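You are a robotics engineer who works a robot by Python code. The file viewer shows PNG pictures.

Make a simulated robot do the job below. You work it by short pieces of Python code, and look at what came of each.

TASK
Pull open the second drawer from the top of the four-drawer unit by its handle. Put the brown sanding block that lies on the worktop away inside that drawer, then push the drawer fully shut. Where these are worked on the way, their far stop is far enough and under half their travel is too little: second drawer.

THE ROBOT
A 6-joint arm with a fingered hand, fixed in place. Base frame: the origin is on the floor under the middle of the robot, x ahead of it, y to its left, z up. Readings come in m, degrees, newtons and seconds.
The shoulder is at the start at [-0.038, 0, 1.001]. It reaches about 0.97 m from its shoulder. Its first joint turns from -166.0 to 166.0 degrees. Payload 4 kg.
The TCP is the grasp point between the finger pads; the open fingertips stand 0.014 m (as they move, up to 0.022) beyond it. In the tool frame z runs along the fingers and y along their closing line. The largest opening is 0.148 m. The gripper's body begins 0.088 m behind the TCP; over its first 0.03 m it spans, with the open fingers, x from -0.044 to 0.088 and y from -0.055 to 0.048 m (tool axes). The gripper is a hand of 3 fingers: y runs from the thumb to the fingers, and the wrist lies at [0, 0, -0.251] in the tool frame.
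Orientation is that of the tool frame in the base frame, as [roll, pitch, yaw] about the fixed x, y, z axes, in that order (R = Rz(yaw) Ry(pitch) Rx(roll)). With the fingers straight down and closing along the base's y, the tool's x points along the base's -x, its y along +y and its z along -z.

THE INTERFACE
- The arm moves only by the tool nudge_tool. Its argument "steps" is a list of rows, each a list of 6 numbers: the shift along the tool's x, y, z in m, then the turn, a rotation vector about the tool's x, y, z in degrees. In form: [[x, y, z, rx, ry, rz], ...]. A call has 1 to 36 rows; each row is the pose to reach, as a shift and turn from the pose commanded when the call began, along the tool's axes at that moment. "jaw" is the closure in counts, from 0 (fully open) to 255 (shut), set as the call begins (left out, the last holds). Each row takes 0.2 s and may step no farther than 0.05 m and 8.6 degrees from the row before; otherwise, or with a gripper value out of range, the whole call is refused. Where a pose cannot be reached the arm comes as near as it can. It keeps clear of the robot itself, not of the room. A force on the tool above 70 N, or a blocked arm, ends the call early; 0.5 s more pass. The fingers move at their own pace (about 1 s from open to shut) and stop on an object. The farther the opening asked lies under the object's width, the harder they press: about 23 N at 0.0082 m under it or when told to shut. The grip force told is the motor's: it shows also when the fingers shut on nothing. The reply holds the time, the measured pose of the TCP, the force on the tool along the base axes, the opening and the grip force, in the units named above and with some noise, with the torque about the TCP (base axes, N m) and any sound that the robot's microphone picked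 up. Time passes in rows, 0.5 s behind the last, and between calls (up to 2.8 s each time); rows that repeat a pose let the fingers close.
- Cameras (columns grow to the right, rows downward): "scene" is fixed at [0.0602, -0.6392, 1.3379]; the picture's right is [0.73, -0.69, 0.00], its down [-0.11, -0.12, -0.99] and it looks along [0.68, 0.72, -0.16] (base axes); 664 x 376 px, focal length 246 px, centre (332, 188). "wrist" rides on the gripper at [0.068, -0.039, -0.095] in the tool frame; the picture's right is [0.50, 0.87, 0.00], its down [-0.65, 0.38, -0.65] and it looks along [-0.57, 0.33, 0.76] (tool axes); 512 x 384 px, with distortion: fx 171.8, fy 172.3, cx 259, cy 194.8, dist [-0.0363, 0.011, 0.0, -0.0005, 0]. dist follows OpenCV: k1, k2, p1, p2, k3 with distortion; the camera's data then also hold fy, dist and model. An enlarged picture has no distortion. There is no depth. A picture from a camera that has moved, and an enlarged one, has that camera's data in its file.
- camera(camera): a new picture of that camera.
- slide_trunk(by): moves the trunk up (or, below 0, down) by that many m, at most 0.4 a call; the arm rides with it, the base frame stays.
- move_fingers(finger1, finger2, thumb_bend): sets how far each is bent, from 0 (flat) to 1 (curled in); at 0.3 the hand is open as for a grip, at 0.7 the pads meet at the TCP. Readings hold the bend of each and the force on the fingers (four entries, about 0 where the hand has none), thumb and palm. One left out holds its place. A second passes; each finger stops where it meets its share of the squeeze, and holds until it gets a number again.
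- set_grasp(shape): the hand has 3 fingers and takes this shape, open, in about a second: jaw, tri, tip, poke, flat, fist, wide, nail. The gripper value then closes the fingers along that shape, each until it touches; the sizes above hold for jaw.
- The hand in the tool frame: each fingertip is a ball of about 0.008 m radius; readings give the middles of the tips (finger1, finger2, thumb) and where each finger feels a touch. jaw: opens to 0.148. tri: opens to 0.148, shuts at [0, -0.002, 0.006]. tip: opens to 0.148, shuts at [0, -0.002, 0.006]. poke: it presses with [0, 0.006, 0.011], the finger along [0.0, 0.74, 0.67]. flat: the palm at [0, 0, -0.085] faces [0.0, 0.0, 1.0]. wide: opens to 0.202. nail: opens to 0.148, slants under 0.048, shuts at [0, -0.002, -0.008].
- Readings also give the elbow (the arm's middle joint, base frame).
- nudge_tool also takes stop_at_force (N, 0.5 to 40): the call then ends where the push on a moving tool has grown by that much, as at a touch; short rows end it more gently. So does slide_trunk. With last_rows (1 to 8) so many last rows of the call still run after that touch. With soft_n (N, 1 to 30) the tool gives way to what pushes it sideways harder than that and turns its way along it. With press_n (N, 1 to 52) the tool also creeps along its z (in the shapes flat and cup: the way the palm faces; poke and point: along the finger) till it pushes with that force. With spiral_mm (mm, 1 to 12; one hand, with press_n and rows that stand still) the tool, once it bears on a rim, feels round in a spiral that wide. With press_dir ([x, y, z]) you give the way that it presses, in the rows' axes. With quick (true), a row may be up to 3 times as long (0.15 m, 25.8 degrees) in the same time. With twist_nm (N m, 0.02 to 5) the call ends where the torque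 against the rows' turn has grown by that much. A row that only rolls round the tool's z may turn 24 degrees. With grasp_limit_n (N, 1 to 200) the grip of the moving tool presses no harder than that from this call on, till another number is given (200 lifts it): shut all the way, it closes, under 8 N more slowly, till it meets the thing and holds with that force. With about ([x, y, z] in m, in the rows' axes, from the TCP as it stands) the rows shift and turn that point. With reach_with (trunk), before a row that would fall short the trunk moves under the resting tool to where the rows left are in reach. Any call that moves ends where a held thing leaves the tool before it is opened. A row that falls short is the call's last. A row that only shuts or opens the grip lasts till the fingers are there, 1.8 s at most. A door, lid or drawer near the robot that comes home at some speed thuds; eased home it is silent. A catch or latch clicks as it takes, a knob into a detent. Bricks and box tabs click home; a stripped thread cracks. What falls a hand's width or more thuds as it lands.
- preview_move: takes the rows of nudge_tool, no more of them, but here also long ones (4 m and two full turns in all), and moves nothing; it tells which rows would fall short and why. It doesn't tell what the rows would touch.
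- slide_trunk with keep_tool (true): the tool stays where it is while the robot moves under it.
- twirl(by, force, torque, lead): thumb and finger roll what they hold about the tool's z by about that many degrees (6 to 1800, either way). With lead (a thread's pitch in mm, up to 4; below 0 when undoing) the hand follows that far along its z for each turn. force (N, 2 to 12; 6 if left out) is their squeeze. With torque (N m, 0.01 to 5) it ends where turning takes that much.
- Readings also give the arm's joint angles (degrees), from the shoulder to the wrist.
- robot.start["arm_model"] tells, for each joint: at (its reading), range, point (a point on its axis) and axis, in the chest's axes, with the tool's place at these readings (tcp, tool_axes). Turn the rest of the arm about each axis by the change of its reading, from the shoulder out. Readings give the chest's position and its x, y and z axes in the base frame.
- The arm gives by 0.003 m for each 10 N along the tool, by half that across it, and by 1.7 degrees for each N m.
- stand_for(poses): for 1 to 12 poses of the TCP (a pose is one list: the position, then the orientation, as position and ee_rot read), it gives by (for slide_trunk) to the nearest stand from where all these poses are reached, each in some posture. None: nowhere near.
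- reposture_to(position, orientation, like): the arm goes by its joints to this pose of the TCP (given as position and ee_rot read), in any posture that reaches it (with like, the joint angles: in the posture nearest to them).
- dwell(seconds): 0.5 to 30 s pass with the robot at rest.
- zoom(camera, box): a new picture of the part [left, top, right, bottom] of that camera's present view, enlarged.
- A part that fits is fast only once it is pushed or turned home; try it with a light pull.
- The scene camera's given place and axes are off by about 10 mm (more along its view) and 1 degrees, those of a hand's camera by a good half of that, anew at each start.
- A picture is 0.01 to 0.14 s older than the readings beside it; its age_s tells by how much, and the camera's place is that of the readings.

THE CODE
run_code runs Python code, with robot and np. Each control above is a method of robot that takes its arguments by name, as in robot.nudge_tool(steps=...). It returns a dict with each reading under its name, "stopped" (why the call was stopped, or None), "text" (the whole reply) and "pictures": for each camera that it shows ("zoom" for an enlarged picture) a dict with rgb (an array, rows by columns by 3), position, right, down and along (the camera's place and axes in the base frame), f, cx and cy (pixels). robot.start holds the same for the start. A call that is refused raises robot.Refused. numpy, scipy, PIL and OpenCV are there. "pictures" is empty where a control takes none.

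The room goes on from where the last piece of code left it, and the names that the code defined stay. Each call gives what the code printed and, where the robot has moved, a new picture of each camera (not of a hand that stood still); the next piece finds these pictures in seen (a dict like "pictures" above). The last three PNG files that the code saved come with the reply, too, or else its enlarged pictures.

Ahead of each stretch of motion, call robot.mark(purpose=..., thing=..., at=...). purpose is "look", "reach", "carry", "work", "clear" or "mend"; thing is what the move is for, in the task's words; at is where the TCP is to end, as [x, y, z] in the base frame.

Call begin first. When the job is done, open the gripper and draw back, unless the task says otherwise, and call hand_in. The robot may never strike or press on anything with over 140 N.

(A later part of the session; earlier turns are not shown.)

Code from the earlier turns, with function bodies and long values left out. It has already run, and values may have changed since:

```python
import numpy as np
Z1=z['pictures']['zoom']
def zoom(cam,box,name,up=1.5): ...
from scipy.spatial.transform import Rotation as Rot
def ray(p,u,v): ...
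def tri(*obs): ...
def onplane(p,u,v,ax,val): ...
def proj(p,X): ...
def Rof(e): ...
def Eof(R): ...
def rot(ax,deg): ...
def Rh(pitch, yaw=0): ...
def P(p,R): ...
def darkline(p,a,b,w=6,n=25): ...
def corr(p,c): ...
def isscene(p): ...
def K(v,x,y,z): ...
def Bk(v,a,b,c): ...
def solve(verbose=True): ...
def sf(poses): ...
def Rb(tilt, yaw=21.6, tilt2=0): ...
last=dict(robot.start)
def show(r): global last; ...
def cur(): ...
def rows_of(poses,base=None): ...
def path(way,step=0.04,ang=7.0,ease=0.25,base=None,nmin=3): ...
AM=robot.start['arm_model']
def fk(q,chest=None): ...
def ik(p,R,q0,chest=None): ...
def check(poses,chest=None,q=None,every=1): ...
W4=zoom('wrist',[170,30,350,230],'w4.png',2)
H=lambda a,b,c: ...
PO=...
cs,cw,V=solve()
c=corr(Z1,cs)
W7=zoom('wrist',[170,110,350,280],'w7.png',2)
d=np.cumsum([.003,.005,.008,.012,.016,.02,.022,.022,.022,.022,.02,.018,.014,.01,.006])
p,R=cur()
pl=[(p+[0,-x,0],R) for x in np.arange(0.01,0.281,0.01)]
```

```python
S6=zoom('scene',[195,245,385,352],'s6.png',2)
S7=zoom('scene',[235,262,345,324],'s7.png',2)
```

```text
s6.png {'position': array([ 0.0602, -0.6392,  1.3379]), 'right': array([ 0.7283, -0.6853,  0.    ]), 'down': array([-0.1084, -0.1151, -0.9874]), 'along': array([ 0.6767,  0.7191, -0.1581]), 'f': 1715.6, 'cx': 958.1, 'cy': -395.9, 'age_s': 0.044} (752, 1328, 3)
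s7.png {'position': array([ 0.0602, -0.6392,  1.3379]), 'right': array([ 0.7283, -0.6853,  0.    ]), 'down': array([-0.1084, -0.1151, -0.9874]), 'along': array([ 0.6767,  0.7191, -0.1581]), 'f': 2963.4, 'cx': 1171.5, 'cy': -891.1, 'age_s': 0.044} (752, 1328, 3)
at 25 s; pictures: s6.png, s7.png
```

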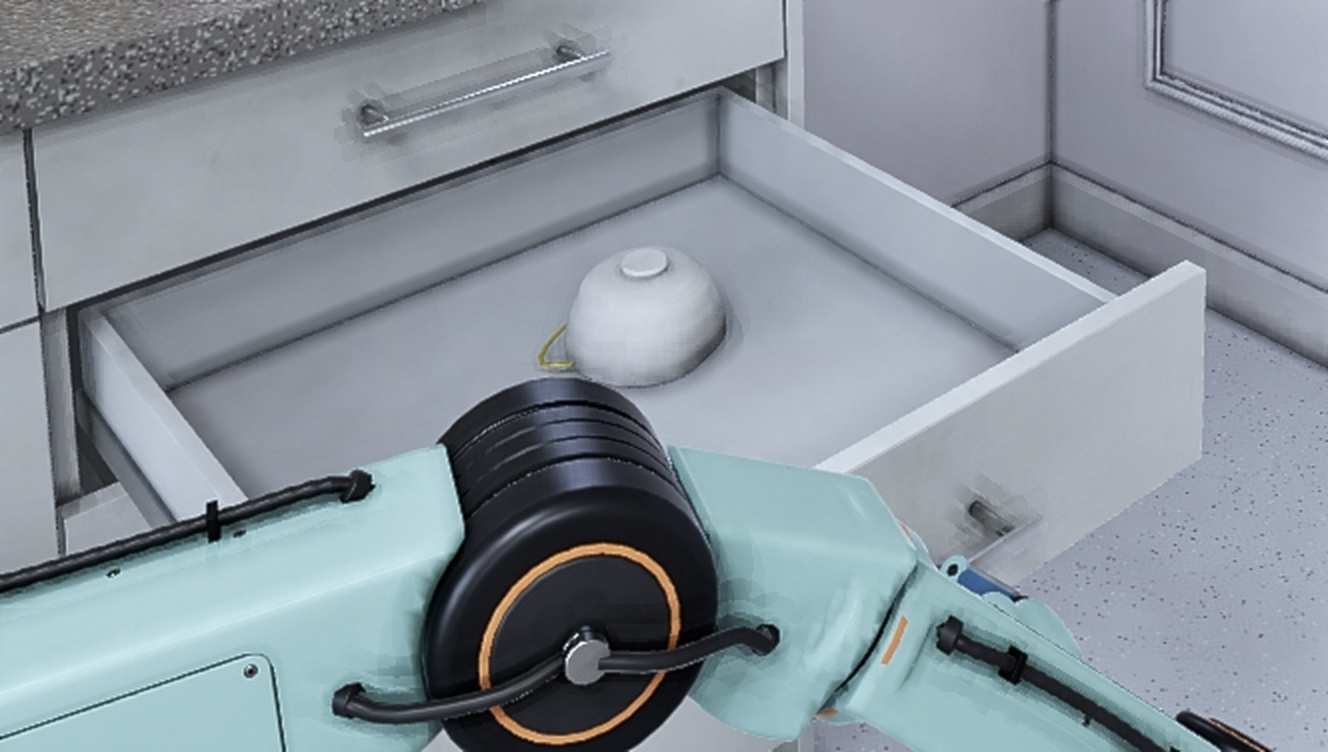

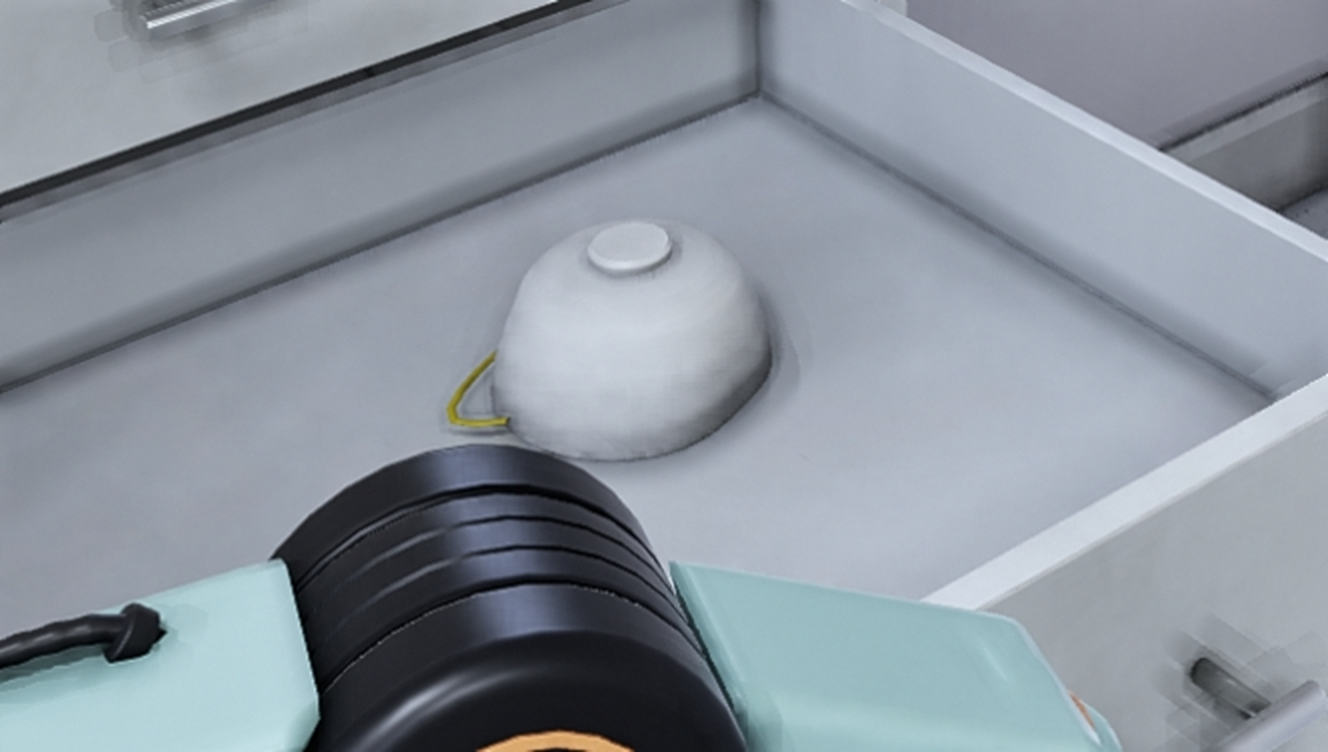

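```python
c=corr(S6,cs)
for z in (0.59,0.595,0.60,0.605,0.61,0.615):
    a=onplane(c,719,174,2,z);b=onplane(c,170,390,2,z);m=onplane(c,646,335,2,z)
    print(z,a,b,(a[0]+b[0])/2,'mask',m, onplane(c,719,95,1,a[1]))
print('front top right',onplane(c,1205,270,0,V['xr']-.002),onplane(c,1201,457,0,V['xr']-.002))
for uv in ((540,360),(565,340),(620,386),(690,372),(727,325)): print(onplane(c,*uv,2,0.605))
# trunk model from two readings
ch_lo=(np.array([-0.0425,0,0.8653]),rot([0,1,0],np.degrees(np.arcsin(.2432))))
def chest(by): # by from the present low stand
    t=by/0.1413
    return (np.array([-0.0425+t*(-0.0246),0,0.8653+by]),rot([0,1,0],14.075+t*(11.30-14.075)))
def shoulder(by): c=chest(by);return c[0]+c[1]@[0.03,0,0]
B=np.array([V['bx'],V['by'],V['top']+0.016])
for by in (0,0.07,0.14,0.2,0.28):
    out=[]
    for tilt in (20,25,30,35,40):
      for t2 in (0,8):
        R=Rb(tilt,21.5,t2);T=B-R@[0,-0.035,0.006]
        w=T-0.251*R[:,2]
        out.append((tilt,t2,round(float(np.linalg.norm(w-shoulder(by))),3)))
    print(by,out)
print(np.linalg.norm(np.array(AM['point'][3])-AM['point'][1]),np.linalg.norm(np.array(AM['point'][3])-AM['point'][5]))
```

```text
0.59 [0.9137 0.6027 0.59  ] [0.4256 0.6015 0.59  ] 0.6696204945086532 mask [0.7194 0.4238 0.59  ] [0.9157 0.6027 0.6664]
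0.595 [0.908  0.5944 0.595 ] [0.4231 0.5932 0.595 ] 0.6655357742068598 mask [0.715  0.4167 0.595 ] [0.91   0.5944 0.6709]
0.6 [0.9023 0.5861 0.6   ] [0.4206 0.5849 0.6   ] 0.6614510539050664 mask [0.7106 0.4096 0.6   ] [0.9042 0.5861 0.6754]
0.605 [0.8965 0.5778 0.605 ] [0.4182 0.5766 0.605 ] 0.6573663336032728 mask [0.7061 0.4025 0.605 ] [0.8985 0.5778 0.6799]
0.61 [0.8908 0.5695 0.61  ] [0.4157 0.5683 0.61  ] 0.6532816133014794 mask [0.7017 0.3954 0.61  ] [0.8928 0.5695 0.6844]
0.615 [0.8851 0.5612 0.615 ] [0.4133 0.5601 0.615 ] 0.6491968929996859 mask [0.6973 0.3883 0.615 ] [0.8871 0.5612 0.6889]
front top right [0.9245 0.0427 0.7218] [0.9245 0.0429 0.5828]
[0.631  0.4282 0.605 ]
[0.6579 0.4386 0.605 ]
[0.6567 0.3598 0.605 ]
[0.7033 0.3397 0.605 ]
[0.7589 0.3717 0.605 ]
0 [(20, 0, 0.777), (20, 8, 0.764), (25, 0, 0.757), (25, 8, 0.743), (30, 0, 0.737), (30, 8, 0.722), (35, 0, 0.716), (35, 8, 0.701), (40, 0, 0.697), (40, 8, 0.681)]
0.07 [(20, 0, 0.76), (20, 8, 0.746), (25, 0, 0.739), (25, 8, 0.725), (30, 0, 0.719), (30, 8, 0.704), (35, 0, 0.699), (35, 8, 0.684), (40, 0, 0.68), (40, 8, 0.664)]
0.14 [(20, 0, 0.748), (20, 8, 0.734), (25, 0, 0.728), (25, 8, 0.714), (30, 0, 0.709), (30, 8, 0.693), (35, 0, 0.689), (35, 8, 0.674), (40, 0, 0.671), (40, 8, 0.655)]
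0.2 [(20, 0, 0.744), (20, 8, 0.73), (25, 0, 0.724), (25, 8, 0.71), (30, 0, 0.705), (30, 8, 0.69), (35, 0, 0.687), (35, 8, 0.671), (40, 0, 0.67), (40, 8, 0.653)]
0.28 [(20, 0, 0.747), (20, 8, 0.732), (25, 0, 0.727), (25, 8, 0.713), (30, 0, 0.709), (30, 8, 0.694), (35, 0, 0.692), (35, 8, 0.676), (40, 0, 0.676), (40, 8, 0.66)]
0.37630951356562853 0.3476795363549601
at 25 s; pictures: none, as the robot has not moved
```

```python
c=corr(S6,cs)
for z in (0.68,0.69,0.70,0.71):
    a=onplane(c,719,96,2,z);b=onplane(c,104,316,2,z)
    print(z,a,b,(a[0]+b[0])/2,'floor',onplane(c,719,174,1,a[1]))
S8=zoom('scene',[196,270,306,332],'s8.png',2)
```

```text
0.68 [0.8972 0.5759 0.68  ] [0.3779 0.5733 0.68  ] 0.6375503661680846 floor [0.8952 0.5759 0.6061]
0.69 [0.8844 0.5575 0.69  ] [0.3731 0.5549 0.69  ] 0.6287526980838843 floor [0.8825 0.5575 0.6173]
0.7 [0.8717 0.539  0.7   ] [0.3682 0.5365 0.7   ] 0.6199550299996841 floor [0.8698 0.539  0.6284]
0.71 [0.859  0.5205 0.71  ] [0.3633 0.5181 0.71  ] 0.6111573619154838 floor [0.8571 0.5205 0.6395]
s8.png {'position': array([ 0.0602, -0.6392,  1.3379]), 'right': array([ 0.7283, -0.6853,  0.    ]), 'down': array([-0.1084, -0.1151, -0.9874]), 'along': array([ 0.6767,  0.7191, -0.1581]), 'f': 2963.4, 'cx': 1642.3, 'cy': -987.7, 'age_s': 0.044} (752, 1328, 3)
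at 25 s; pictures: s8.png
```

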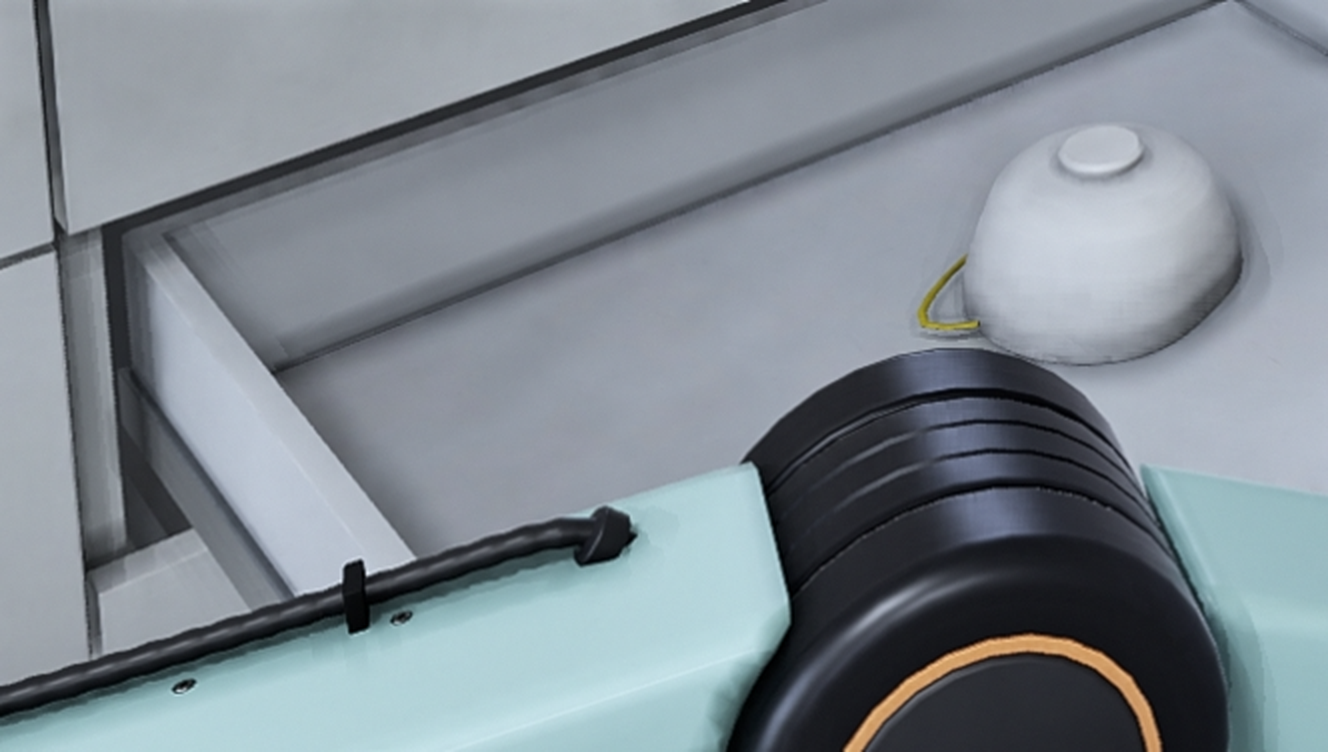

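```python
def toolray(pic,uv,rd):
    o,d=ray(corr(pic,cw),*uv);p=np.array(rd[0]);R=Rof(rd[1]);return R.T@(o-p),R.T@d
for nm,pic,rd,uvs in (('0.3',robot.start['pictures']['wrist'],(robot.start['position'],robot.start['ee_rot']),[(101,180),(118,131)]),
    ('0.54',W4,([0.6031,0.4084,0.6732],[100.1,0,178]),[(5,583),(237,508)]),
    ('0.7',W7,([0.608,0.4923,0.6528],[99.9,0.3,178]),[(183,380),(407,320)])):
    for uv in uvs:
        o,d=toolray(pic,uv,rd);print(nm,[o+d*(x-o[0])/d[0] for x in (0.010,0.012)])
```

```text
0.3 [array([ 0.01  , -0.0662, -0.05  ]), array([ 0.012 , -0.0651, -0.0517])]
0.3 [array([ 0.01  , -0.078 , -0.0191]), array([ 0.012 , -0.0765, -0.0219])]
0.54 [array([ 0.01  , -0.0591, -0.0447]), array([ 0.012 , -0.0583, -0.0465])]
0.54 [array([ 0.01  , -0.0449, -0.0174]), array([ 0.012 , -0.0446, -0.0202])]
0.7 [array([ 0.01  , -0.0398, -0.0381]), array([ 0.012 , -0.0397, -0.0401])]
0.7 [array([ 0.01  , -0.018 , -0.0131]), array([ 0.012 , -0.0186, -0.016 ])]
at 25 s; pictures: none, as the robot has not moved
```

```python
Popen=np.array(last['position'])
RB=Rb(36,21.5,7)
ul=rot([0,0,1],21.5)@[1,0,0];uw=rot([0,0,1],21.5)@[0,1,0]
tips_pre=np.array([[0.0118,0.0068,0.006],[-0.0118,0.0068,0.006],[0,-0.082,0.006]])
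def graspT(Bc,top,R,gapf=0.0045,hlow=0.0115,along=-0.002):
    t=tips_pre@R.T
    T=np.zeros(3)
    w=V['bw']/2+0.008+gapf-min(t[0]@uw,t[1]@uw)
    l=along-0.5*(t[2]@ul+0.5*(t[0]+t[1])@ul)
    T=np.array([Bc[0],Bc[1],0])+w*uw+l*ul;T[2]=top+hlow-t[:,2].min()
    for x in t+T: print('tip l,w,h',round((x[:2]-Bc[:2])@ul[:2],4),round((x[:2]-Bc[:2])@uw[:2],4),round(x[2]-top,4))
    return T
TB=graspT(np.array([V['bx'],V['by']]),V['top'],RB);print(TB,V['bw']/2+.008)
app=RB[:,2]-uw*(RB[:,2]@uw);app/=np.linalg.norm(app);print(app)
p,R=cur()
def Rmix(A,Bm,t): return A@Rot.from_rotvec(t*Rot.from_matrix(A.T@Bm).as_rotvec()).as_matrix()
PRE=TB-0.07*app
way=[(p+[0,-0.012,0.018],R),(p+[-0.002,-0.035,0.06],Rmix(R,RB,0.05)),([0.595,0.0,0.83],Rmix(R,RB,0.35)),([0.555,0.25,0.965],Rmix(R,RB,0.78)),([0.52,0.45,1.005],Rmix(R,RB,0.97)),(PRE,RB)]
pl=path(way,step=0.045,ease=0.2)
q=check(pl)
print(robot.preview_move(steps=rows_of(pl+[(TB,RB)]))['text'])
check([(TB,RB)],q=q)
for pp,RR in pl: print(np.round(pp+RR@tips_pre[2],3),np.round(pp+RR@tips_pre[0],3),np.round(pp+RR@[0.088,-0.05,-0.095],3))
```

```text
tip l,w,h -0.0147 0.043 0.0133
tip l,w,h 0.0044 0.043 0.0272
tip l,w,h 0.0012 -0.0452 0.0115
[0.542  0.5552 0.9351] 0.03846625408267079
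[ 0.5469  0.2154 -0.809 ]
0 [0.606 0.002 0.67 ] [  21.   63.   55.   74.  101. -135.] 0.0 elbow [ 0.34 -0.13  0.91] wrist [ 0.6  -0.24  0.71]
1 [ 0.605 -0.013  0.692] [  23.   61.   55.   73.  101. -135.] 0.0 elbow [ 0.33 -0.13  0.93] wrist [ 0.6  -0.26  0.74]
2 [ 0.603 -0.021  0.724] [  24.   55.   59.   71.  100. -136.] 0.0 elbow [ 0.32 -0.13  0.96] wrist [ 0.59 -0.26  0.78]
3 [ 0.601 -0.017  0.76 ] [  24.   48.   65.   68.   96. -138.] 0.0 elbow [ 0.31 -0.12  1.01] wrist [ 0.58 -0.25  0.84]
4 [ 0.599 -0.011  0.793] [  23.   40.   69.   66.   92. -139.] 0.0 elbow [ 0.29 -0.11  1.05] wrist [ 0.57 -0.24  0.9 ]
5 [ 0.596 -0.002  0.823] [  22.   33.   74.   63.   88. -140.] 0.0 elbow [ 0.27 -0.09  1.09] wrist [ 0.56 -0.22  0.95]
6 [0.591 0.016 0.854] [  20.   26.   78.   60.   82. -140.] 0.0 elbow [ 0.25 -0.07  1.12] wrist [ 0.55 -0.19  1.  ]
7 [0.585 0.05  0.882] [  16.   19.   83.   58.   76. -139.] 0.0 elbow [ 0.22 -0.04  1.15] wrist [ 0.53 -0.14  1.04]
8 [0.579 0.088 0.904] [  11.   14.   86.   55.   69. -136.] 0.0 elbow [ 0.19 -0.02  1.17] wrist [ 0.52 -0.09  1.07]
9 [0.574 0.128 0.922] [   5.    9.   88.   51.   63. -132.] 0.0 elbow [ 0.17 -0.01  1.19] wrist [ 0.5  -0.04  1.1 ]
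10 [0.568 0.168 0.938] [  -2.    6.   89.   45.   57. -126.] 0.0 elbow [0.15 0.   1.2 ] wrist [0.49 0.02 1.12]
11 [0.561 0.21  0.953] [  -9.    4.   88.   38.   52. -117.] 0.0 elbow [0.14 0.01 1.2 ] wrist [0.48 0.07 1.14]
12 [0.555 0.252 0.966] [ -17.    4.   87.   28.   47. -107.] 0.0 elbow [0.13 0.02 1.2 ] wrist [0.46 0.12 1.16]
13 [0.548 0.294 0.978] [-25.   4.  84.  16.  45. -95.] 0.0 elbow [0.13 0.03 1.2 ] wrist [0.45 0.17 1.17]
14 [0.54  0.336 0.989] [-33.   6.  80.   4.  45. -83.] 0.0 elbow [0.14 0.04 1.2 ] wrist [0.43 0.23 1.19]
15 [0.533 0.379 0.998] [-39.   9.  75.  -7.  48. -73.] 0.0 elbow [0.15 0.06 1.19] wrist [0.42 0.28 1.2 ]
16 [0.525 0.422 1.004] [-45.  13.  69. -15.  51. -66.] 0.0 elbow [0.16 0.09 1.18] wrist [0.41 0.33 1.2 ]
17 [0.518 0.461 1.005] [-50.  18.  63. -20.  55. -61.] 0.0 elbow [0.17 0.12 1.17] wrist [0.4  0.37 1.21]
18 [0.512 0.494 1.001] [-53.  22.  57. -23.  57. -58.] 0.0 elbow [0.17 0.14 1.15] wrist [0.39 0.41 1.2 ]
19 [0.507 0.52  0.996] [-55.  26.  52. -25.  59. -57.] 0.0 elbow [0.17 0.17 1.14] wrist [0.38 0.44 1.2 ]
20 [0.504 0.54  0.992] [-57.  30.  47. -26.  61. -56.] 0.0 elbow [0.18 0.18 1.13] wrist [0.38 0.46 1.19]
every row is in reach
fingertips at the last pose, as now bent (base frame): [[0.54, 0.559, 0.928], [0.547, 0.562, 0.934], [0.548, 0.552, 0.93]]
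0 [0.542 0.555 0.935] [-54.  37.  43. -25.  57. -58.] 0.0 elbow [0.2  0.2  1.09] wrist [0.42 0.47 1.14]
[ 0.606 -0.006  0.588] [0.594 0.01  0.675] [ 0.515 -0.097  0.636]
[ 0.606 -0.023  0.61 ] [ 0.593 -0.006  0.697] [ 0.514 -0.113  0.659]
[ 0.607 -0.035  0.643] [ 0.591 -0.013  0.728] [ 0.513 -0.122  0.693]
[ 0.61  -0.039  0.681] [ 0.589 -0.009  0.763] [ 0.512 -0.121  0.733]
[ 0.613 -0.041  0.717] [ 0.587 -0.003  0.794] [ 0.511 -0.117  0.771]
[ 0.614 -0.039  0.752] [0.584 0.006 0.823] [ 0.509 -0.109  0.806]
[ 0.614 -0.028  0.788] [0.579 0.025 0.852] [ 0.505 -0.092  0.843]
[0.612 0.    0.822] [0.574 0.058 0.878] [ 0.499 -0.059  0.875]
[0.608 0.034 0.849] [0.568 0.096 0.899] [ 0.493 -0.021  0.9  ]
[0.605 0.07  0.872] [0.562 0.136 0.916] [0.487 0.019 0.922]
[0.6   0.108 0.893] [0.557 0.176 0.932] [0.48  0.061 0.941]
[0.595 0.147 0.912] [0.551 0.217 0.945] [0.474 0.103 0.959]
[0.59  0.187 0.93 ] [0.544 0.259 0.957] [0.466 0.145 0.974]
[0.584 0.227 0.947] [0.537 0.3   0.969] [0.458 0.188 0.989]
[0.577 0.267 0.963] [0.53  0.342 0.979] [0.45  0.231 1.003]
[0.57  0.309 0.977] [0.523 0.384 0.988] [0.442 0.275 1.014]
[0.563 0.351 0.986] [0.516 0.427 0.993] [0.434 0.319 1.021]
[0.556 0.39  0.989] [0.509 0.466 0.994] [0.426 0.358 1.023]
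[0.55  0.422 0.987] [0.503 0.499 0.99 ] [0.42  0.391 1.02 ]
[0.546 0.449 0.983] [0.499 0.525 0.985] [0.415 0.418 1.016]
[0.542 0.469 0.979] [0.495 0.545 0.981] [0.412 0.438 1.011]
at 25 s; pictures: scene, wrist
```

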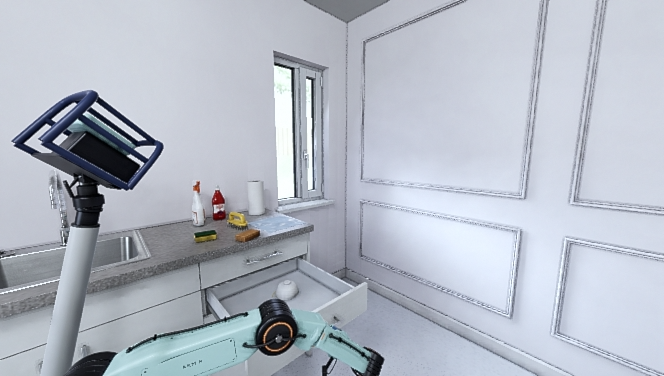

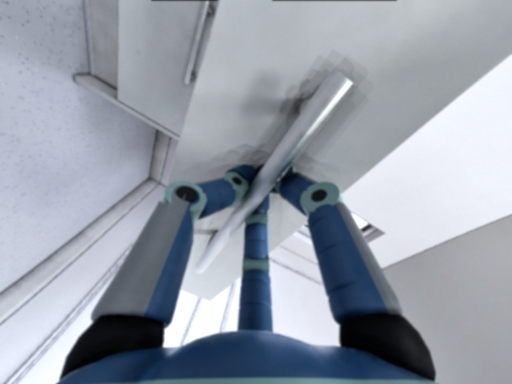

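```python
robot.mark(purpose='clear',thing='handle of the second drawer',at=[0.604,-0.02,0.71])
show(robot.move_fingers(finger1=0.67,finger2=0.67,thumb_bend=0.3))
```

```text
time: 26.4
position: [0.6058, 0.0133, 0.6518]
ee_rot: [99.8, 0.2, 178.2]
ft_force: [0.4, -0.5, 0.1]
mean force: [-0.13, 1.26, 0.21]
torque: [-0.01, 0.01, 0.02]
opening: 0.0558
grasp_force: 0.1
shape: fingers
bend: [0.67, 0.67, 0.53]
finger forces: [0.1, 0.1, 0.0, 0.0, 0.0, 0.1]
fingertips: [[0.0114, 0.0072, 0.0062], [-0.0123, 0.0068, 0.0055], [-0.0006, -0.0631, 0.0105]]
joint angles: [20.3, 64.6, 0.0, 54.8, 74.1, 99.3, -136.4]
elbow: [0.3405, -0.1223, 0.8986]
trunk travel left (down, up): [-0.011, 0.306]
chest position: [-0.0425, -0.0, 0.8653]
chest axes: [[0.97, 0.0, -0.2432], [0.0, 1.0, 0.0], [0.2432, 0.0, 0.97]]
at 26 s; pictures: scene, wrist
```

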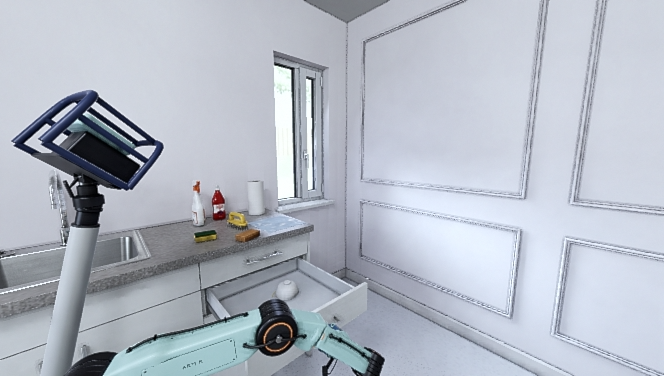

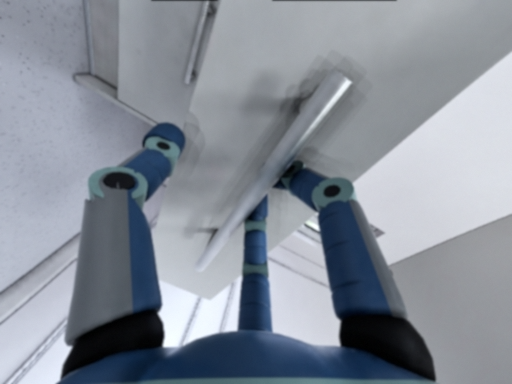

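```python
RB=Rb(35,21.5,5.5)
TB=graspT(np.array([V['bx'],V['by']]),V['top'],RB,hlow=0.0105)
app=RB[:,2]-uw*(RB[:,2]@uw);app/=np.linalg.norm(app)
PRE=TB-0.06*app
p,R=cur()
pl0=[(p+[0,-0.004,0.007],R),(p+[0,-0.016,0.018],R),(p+[0,-0.036,0.034],R)]
way=[(p+[-0.002,-0.05,0.085],Rmix(R,RB,0.10)),([0.60,-0.005,0.83],Rmix(R,RB,0.35)),([0.58,0.25,0.965],Rmix(R,RB,0.78)),([0.53,0.45,1.002],Rmix(R,RB,0.97)),(PRE,RB)]
pl=pl0+path(way,step=0.045,ease=0.15,base=pl0[-1])
rows=rows_of(pl)
t=robot.preview_move(steps=rows)['text'];print(len(rows),t)
for pp,RR in pl[:10]: print(np.round(pp,3),np.round(pp+RR@[0,-0.063,0.01],3),np.round(pp+RR@tips_pre[2],3))
if t.startswith('every'):
    robot.mark(purpose='reach',thing='brown sanding block',at=list(map(float,PRE)))
    show(robot.nudge_tool(steps=rows))
```

```text
tip l,w,h -0.0141 0.043 0.0107
tip l,w,h 0.0052 0.043 0.0242
tip l,w,h 0.0004 -0.0454 0.0105
23 every row is in reach
fingertips at the last pose, as now bent (base frame): [[0.503, 0.548, 0.972], [0.52, 0.555, 0.985], [0.543, 0.489, 0.969]]
[0.606 0.009 0.659] [0.606 0.008 0.595] [0.606 0.001 0.577]
[ 0.606 -0.003  0.67 ] [ 0.606 -0.004  0.606] [ 0.606 -0.011  0.588]
[ 0.606 -0.023  0.686] [ 0.606 -0.024  0.622] [ 0.606 -0.031  0.604]
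[ 0.605 -0.03   0.706] [ 0.607 -0.034  0.642] [ 0.607 -0.042  0.625]
[ 0.604 -0.037  0.735] [ 0.608 -0.044  0.672] [ 0.609 -0.054  0.654]
[ 0.603 -0.033  0.767] [ 0.611 -0.046  0.705] [ 0.613 -0.057  0.689]
[ 0.602 -0.022  0.799] [ 0.613 -0.041  0.739] [ 0.616 -0.053  0.724]
[ 0.6   -0.006  0.829] [ 0.615 -0.031  0.772] [ 0.619 -0.045  0.759]
[0.598 0.02  0.858] [ 0.616 -0.011  0.805] [ 0.621 -0.026  0.793]
[0.596 0.054 0.883] [0.617 0.019 0.835] [0.622 0.004 0.824]
time: 31.5
position: [0.5109, 0.5415, 0.9846]
ee_rot: [174.8, 34.8, -158.7]
ft_force: [-0.5, -0.4, -0.8]
torque: [-0.01, -0.04, 0.01]
opening: 0.0784
grasp_force: 0.0
shape: fingers
bend: [0.67, 0.67, 0.3]
finger forces: [0.1, 0.1, 0.1, 0.0, 0.0, 0.0]
fingertips: [[0.0116, 0.0068, 0.0075], [-0.0123, 0.0068, 0.0055], [-0.0004, -0.0859, 0.0049]]
joint angles: [-56.8, 32.7, 0.0, 42.8, -26.8, 64.5, -55.9]
elbow: [0.1828, 0.1963, 1.1106]
joints allow a turn about the tool's z of: [220.0, -110.0]
trunk travel left (down, up): [-0.011, 0.306]
chest position: [-0.0425, -0.0003, 0.8654]
chest axes: [[0.97, 0.0001, -0.2432], [0.0, 1.0, 0.0004], [0.2432, -0.0003, 0.97]]
at 31 s; pictures: scene, wrist
```

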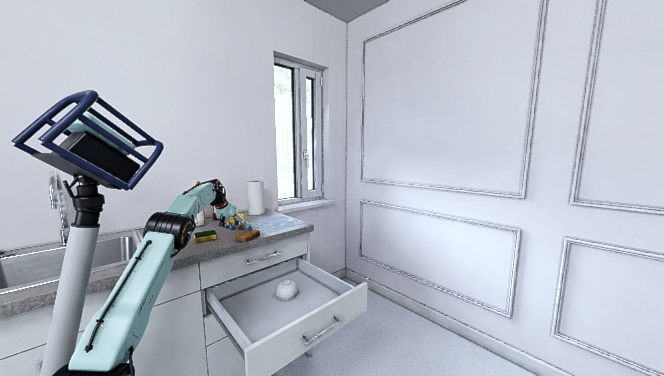

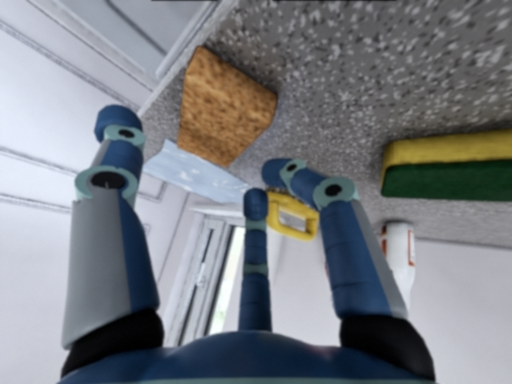

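```python
W8=zoom('wrist',[130,30,320,200],'w8.png',2)
c=corr(W8,cw)
for a in (-1,1):
  for b in (-1,1):
    for h in (0,1): print(a,b,h,np.round(proj(c,Bk(V,a,b,h))))
S9=zoom('scene',[195,250,385,376],'s9.png',2)
S10=zoom('scene',[185,190,295,252],'s10.png',2)
```

```text
w8.png {'position': array([0.426 , 0.4583, 1.0212]), 'right': array([-0.7384,  0.6381, -0.2184]), 'down': array([0.0225, 0.3469, 0.9376]), 'along': array([ 0.674 ,  0.6873, -0.2706]), 'f': 756.4, 'cx': 666.3, 'cy': 745.3, 'age_s': 0.036} (768, 1024, 3)
-1 -1 0 [400.  69.]
-1 -1 1 [336. 210.]
-1 1 0 [747. 301.]
-1 1 1 [717. 428.]
1 -1 0 [340. 445.]
1 -1 1 [305. 532.]
1 1 0 [549. 540.]
1 1 1 [525. 621.]
s9.png {'position': array([ 0.0602, -0.6392,  1.3379]), 'right': array([ 0.7283, -0.6853,  0.    ]), 'down': array([-0.1084, -0.1151, -0.9874]), 'along': array([ 0.6767,  0.7191, -0.1581]), 'f': 1465.0, 'cx': 915.1, 'cy': -369.5, 'age_s': 0.041} (752, 1328, 3)
s10.png {'position': array([ 0.0602, -0.6392,  1.3379]), 'right': array([ 0.7283, -0.6853,  0.    ]), 'down': array([-0.1084, -0.1151, -0.9874]), 'along': array([ 0.6767,  0.7191, -0.1581]), 'f': 2963.4, 'cx': 1775.1, 'cy': -21.9, 'age_s': 0.041} (752, 1328, 3)
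at 31 s; pictures: w8.png, s9.png, s10.png
```

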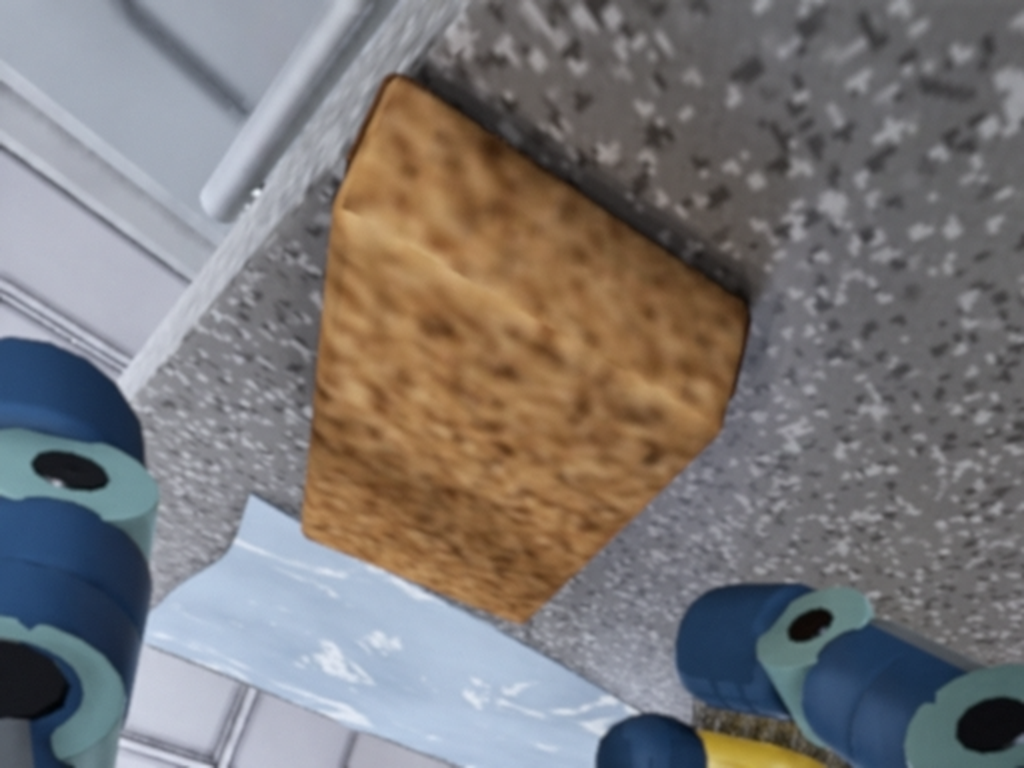

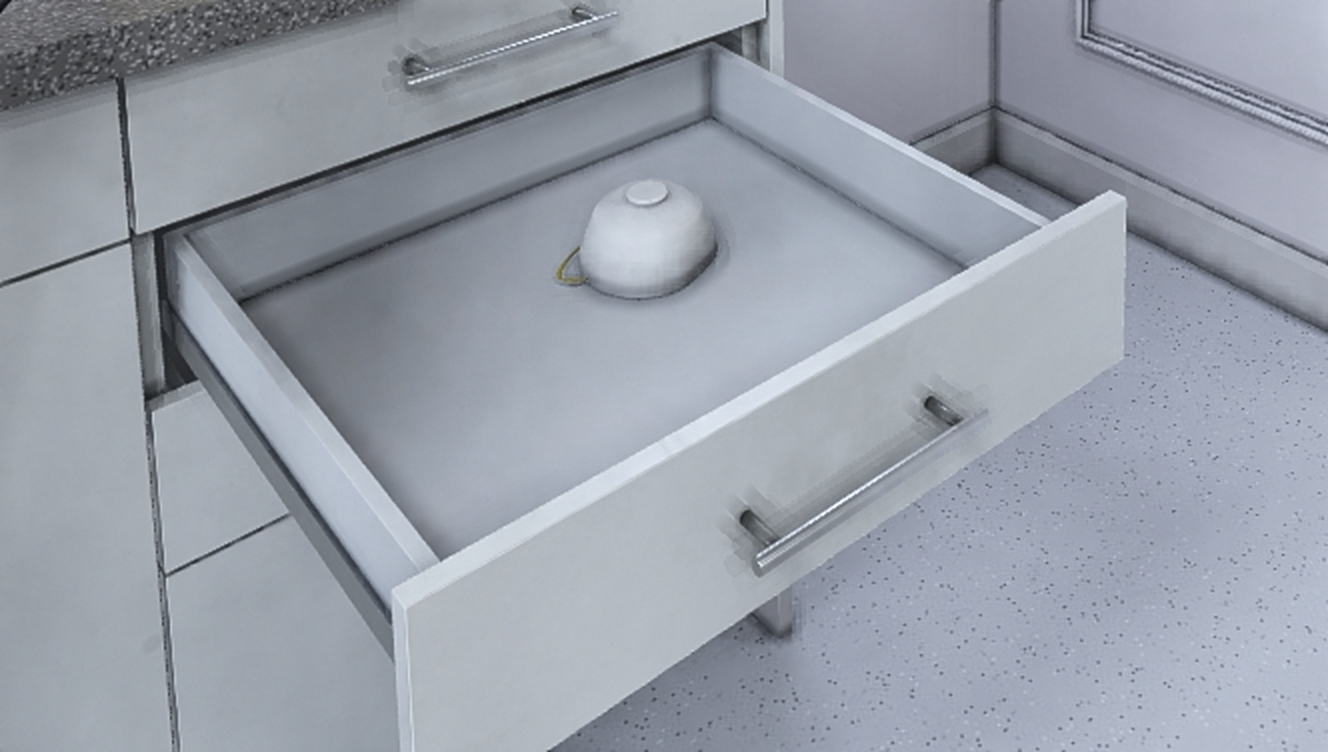

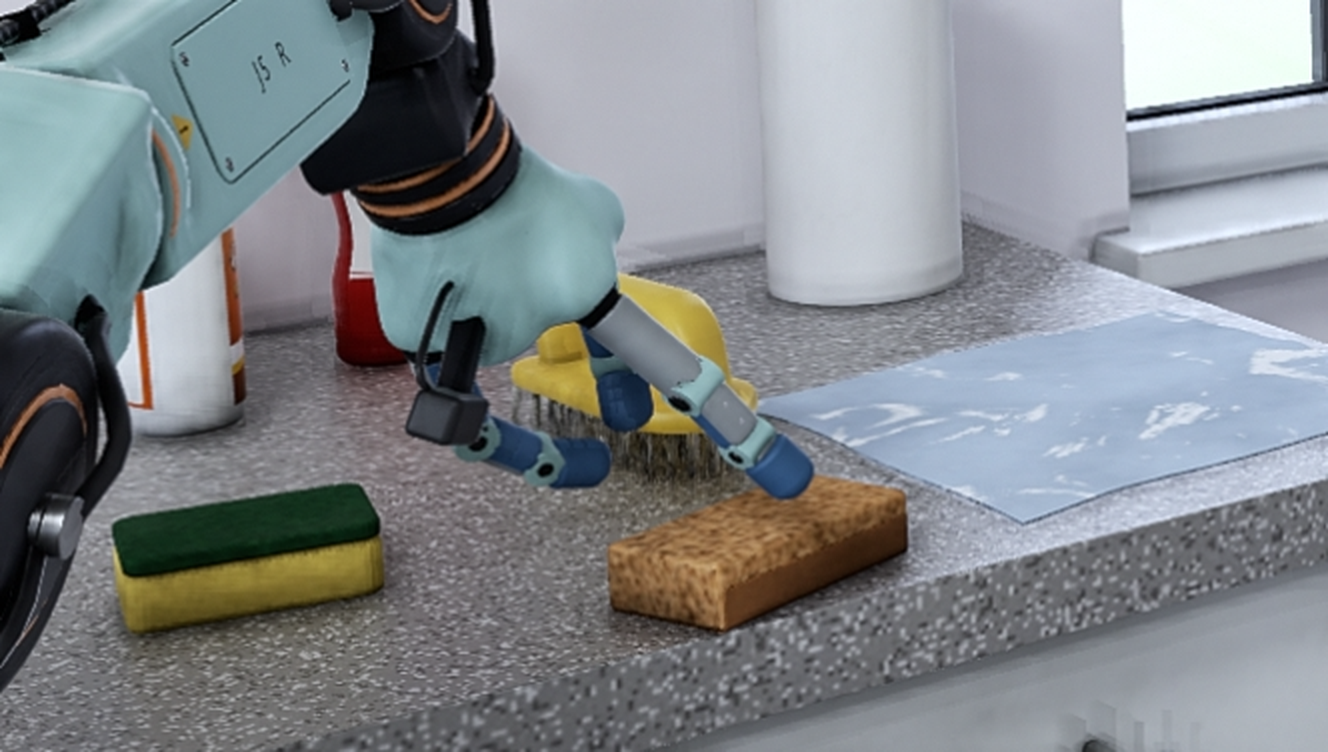

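```python
PO+=[(W8,392,70,lambda v:Bk(v,-1,-1,0),5),(W8,334,207,lambda v:Bk(v,-1,-1,1),5),(W8,750,303,lambda v:Bk(v,-1,1,0),5),(W8,721,431,lambda v:Bk(v,-1,1,1),5),
(W8,302,535,lambda v:Bk(v,1,-1,1),4),(W8,526,624,lambda v:Bk(v,1,1,1),4),(W8,251,494,lambda v:np.array([v['cx'],v['cy'],v['top']+.001]),4),(W8,215,208,H('hx1','hy','hz1'),4)]
cs,cw,V=solve(False);print({k:round(float(V[k]),4) for k in ('bx','by','bpsi','bl','bw','bh','top')})
ul=rot([0,0,1],V['bpsi'])@[1,0,0];uw=rot([0,0,1],V['bpsi'])@[0,1,0]
RB=Rb(35,V['bpsi'],5.5)
tips_pre=np.array([[0.0118,0.0068,0.006],[-0.0118,0.0068,0.006],[0,-0.085,0.005]])
TB=graspT(np.array([V['bx'],V['by']]),V['top'],RB,hlow=0.0112,gapf=0.005);print(TB)
pl=path([(TB,RB)],step=0.016,ease=0.4)
rows=rows_of(pl)
t=robot.preview_move(steps=rows)['text'];print(len(rows),t)
if t.startswith('every'):
    robot.mark(purpose='reach',thing='brown sanding block',at=list(map(float,TB)))
    show(robot.nudge_tool(steps=rows))
    S11=zoom('scene',[205,205,285,250],'s11.png',2)
```

```text
{'bx': 0.5622, 'by': 0.5255, 'bpsi': 21.5746, 'bl': 0.1083, 'bw': 0.0615, 'bh': 0.0269, 'top': 0.911}
tip l,w,h -0.0139 0.0438 0.0112
tip l,w,h 0.0054 0.0438 0.0247
tip l,w,h 0.0002 -0.0477 0.0116
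[0.542  0.5567 0.9333]
6 every row is in reach
fingertips at the last pose, as now bent (base frame): [[0.534, 0.563, 0.919], [0.551, 0.57, 0.934], [0.581, 0.483, 0.92]]
time: 33.1
position: [0.5419, 0.5592, 0.9302]
ee_rot: [174.4, 35.1, -158.1]
ft_force: [-1.0, -0.1, 0.0]
torque: [0.0, 0.0, 0.03]
opening: 0.0784
grasp_force: 0.0
shape: fingers
bend: [0.67, 0.67, 0.3]
finger forces: [0.1, 0.0, 0.1, 0.0, 0.0, 0.0]
fingertips: [[0.0116, 0.0068, 0.0075], [-0.0123, 0.0068, 0.0055], [-0.0004, -0.0859, 0.0049]]
joint angles: [-54.0, 39.2, 0.0, 39.1, -25.3, 60.3, -57.7]
elbow: [0.2027, 0.2158, 1.0794]
joints allow a turn about the tool's z of: [230.0, -110.0]
trunk travel left (down, up): [-0.011, 0.306]
chest position: [-0.0424, 0.0001, 0.8654]
chest axes: [[0.9699, 0.0, -0.2433], [0.0, 1.0, -0.0001], [0.2433, 0.0001, 0.9699]]
s11.png {'position': array([ 0.0602, -0.6392,  1.3379]), 'right': array([ 0.7283, -0.6853,  0.    ]), 'down': array([-0.1084, -0.1151, -0.9874]), 'along': array([ 0.6767,  0.7191, -0.1581]), 'f': 4074.8, 'cx': 2108.7, 'cy': -279.3, 'age_s': 0.034} (752, 1328, 3)
at 33 s; pictures: scene, wrist, s11.png
```

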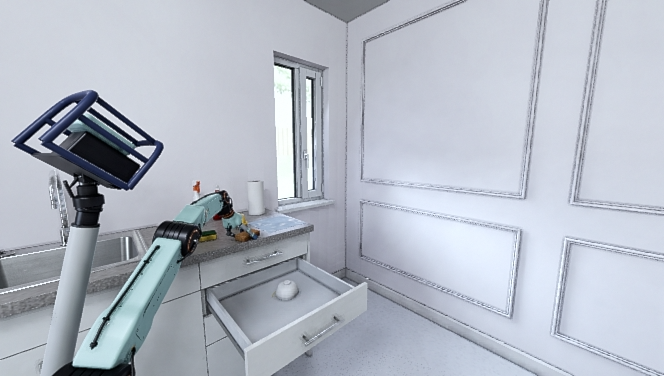

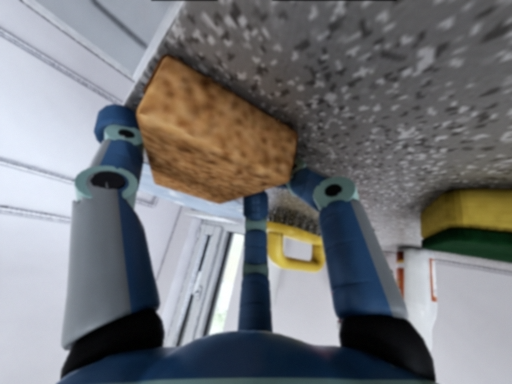

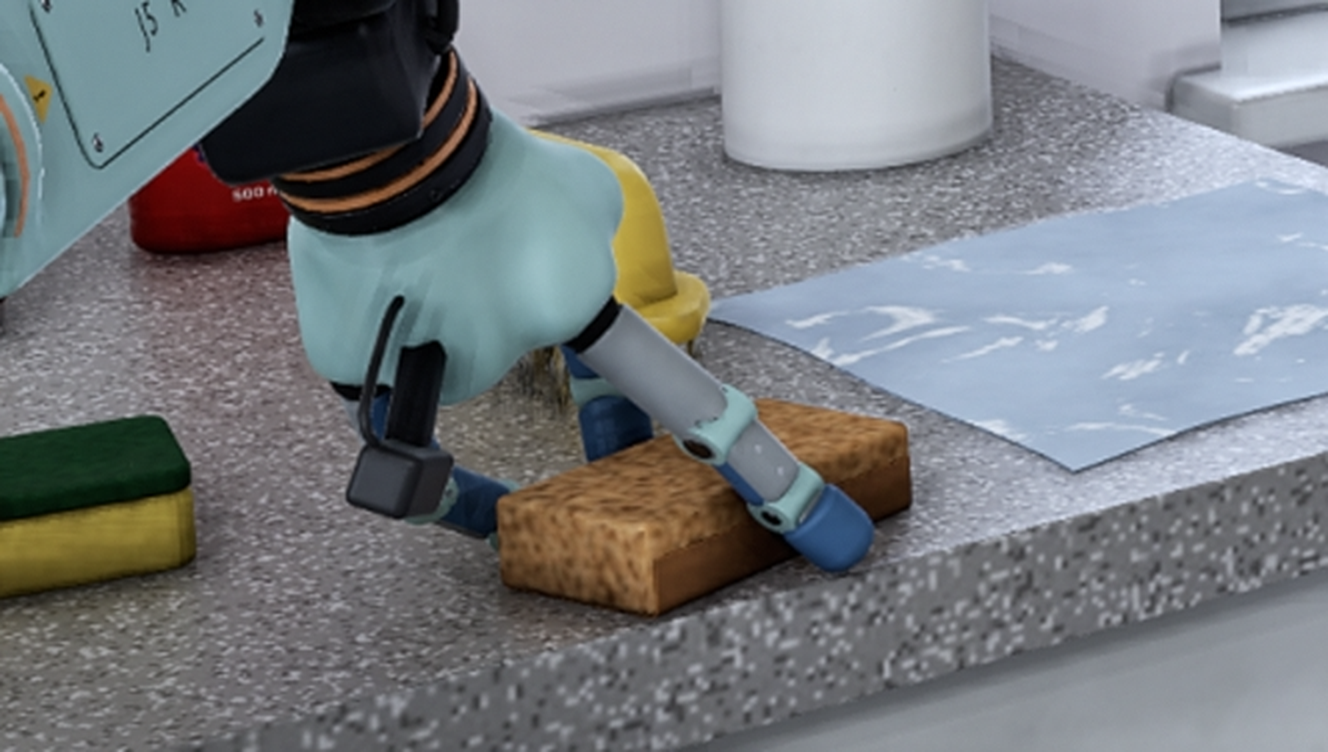

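```python
robot.mark(purpose='reach',thing='brown sanding block',at=last['position'])
show(robot.move_fingers(thumb_bend=0.7))
S11=zoom('scene',[205,205,285,250],'s11.png',2)
```

```text
time: 34.3
position: [0.5431, 0.559, 0.9323]
ee_rot: [174.7, 35.3, -158.0]
ft_force: [0.6, -0.7, 2.5]
mean force: [0.22, -0.58, 1.54]
torque: [-0.17, -0.11, 0.03]
opening: 0.0597
grasp_force: 23.9
shape: fingers
bend: [0.65, 0.65, 0.54]
finger forces: [11.5, 11.5, 0.0, 0.1, 25.7, 0.0]
fingertips: [[0.0129, 0.0131, 0.0057], [-0.0111, 0.0135, 0.0071], [-0.0003, -0.0603, 0.0111]]
touch: [[0.0123, 0.0073, 0.0059], [-0.0108, 0.0073, 0.006], [0.0005, -0.0573, 0.0126]]
joint angles: [-54.1, 39.2, 0.0, 39.0, -25.7, 60.4, -57.7]
elbow: [0.2052, 0.2172, 1.0812]
trunk travel left (down, up): [-0.011, 0.306]
chest position: [-0.0426, -0.0002, 0.8653]
chest axes: [[0.97, 0.0001, -0.2431], [0.0, 1.0, 0.0002], [0.2431, -0.0002, 0.97]]
s11.png {'position': array([ 0.0602, -0.6392,  1.3379]), 'right': array([ 0.7283, -0.6853,  0.    ]), 'down': array([-0.1084, -0.1151, -0.9874]), 'along': array([ 0.6767,  0.7191, -0.1581]), 'f': 4074.8, 'cx': 2108.7, 'cy': -279.3, 'age_s': 0.029} (752, 1328, 3)
at 34 s; pictures: scene, wrist, s11.png
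```

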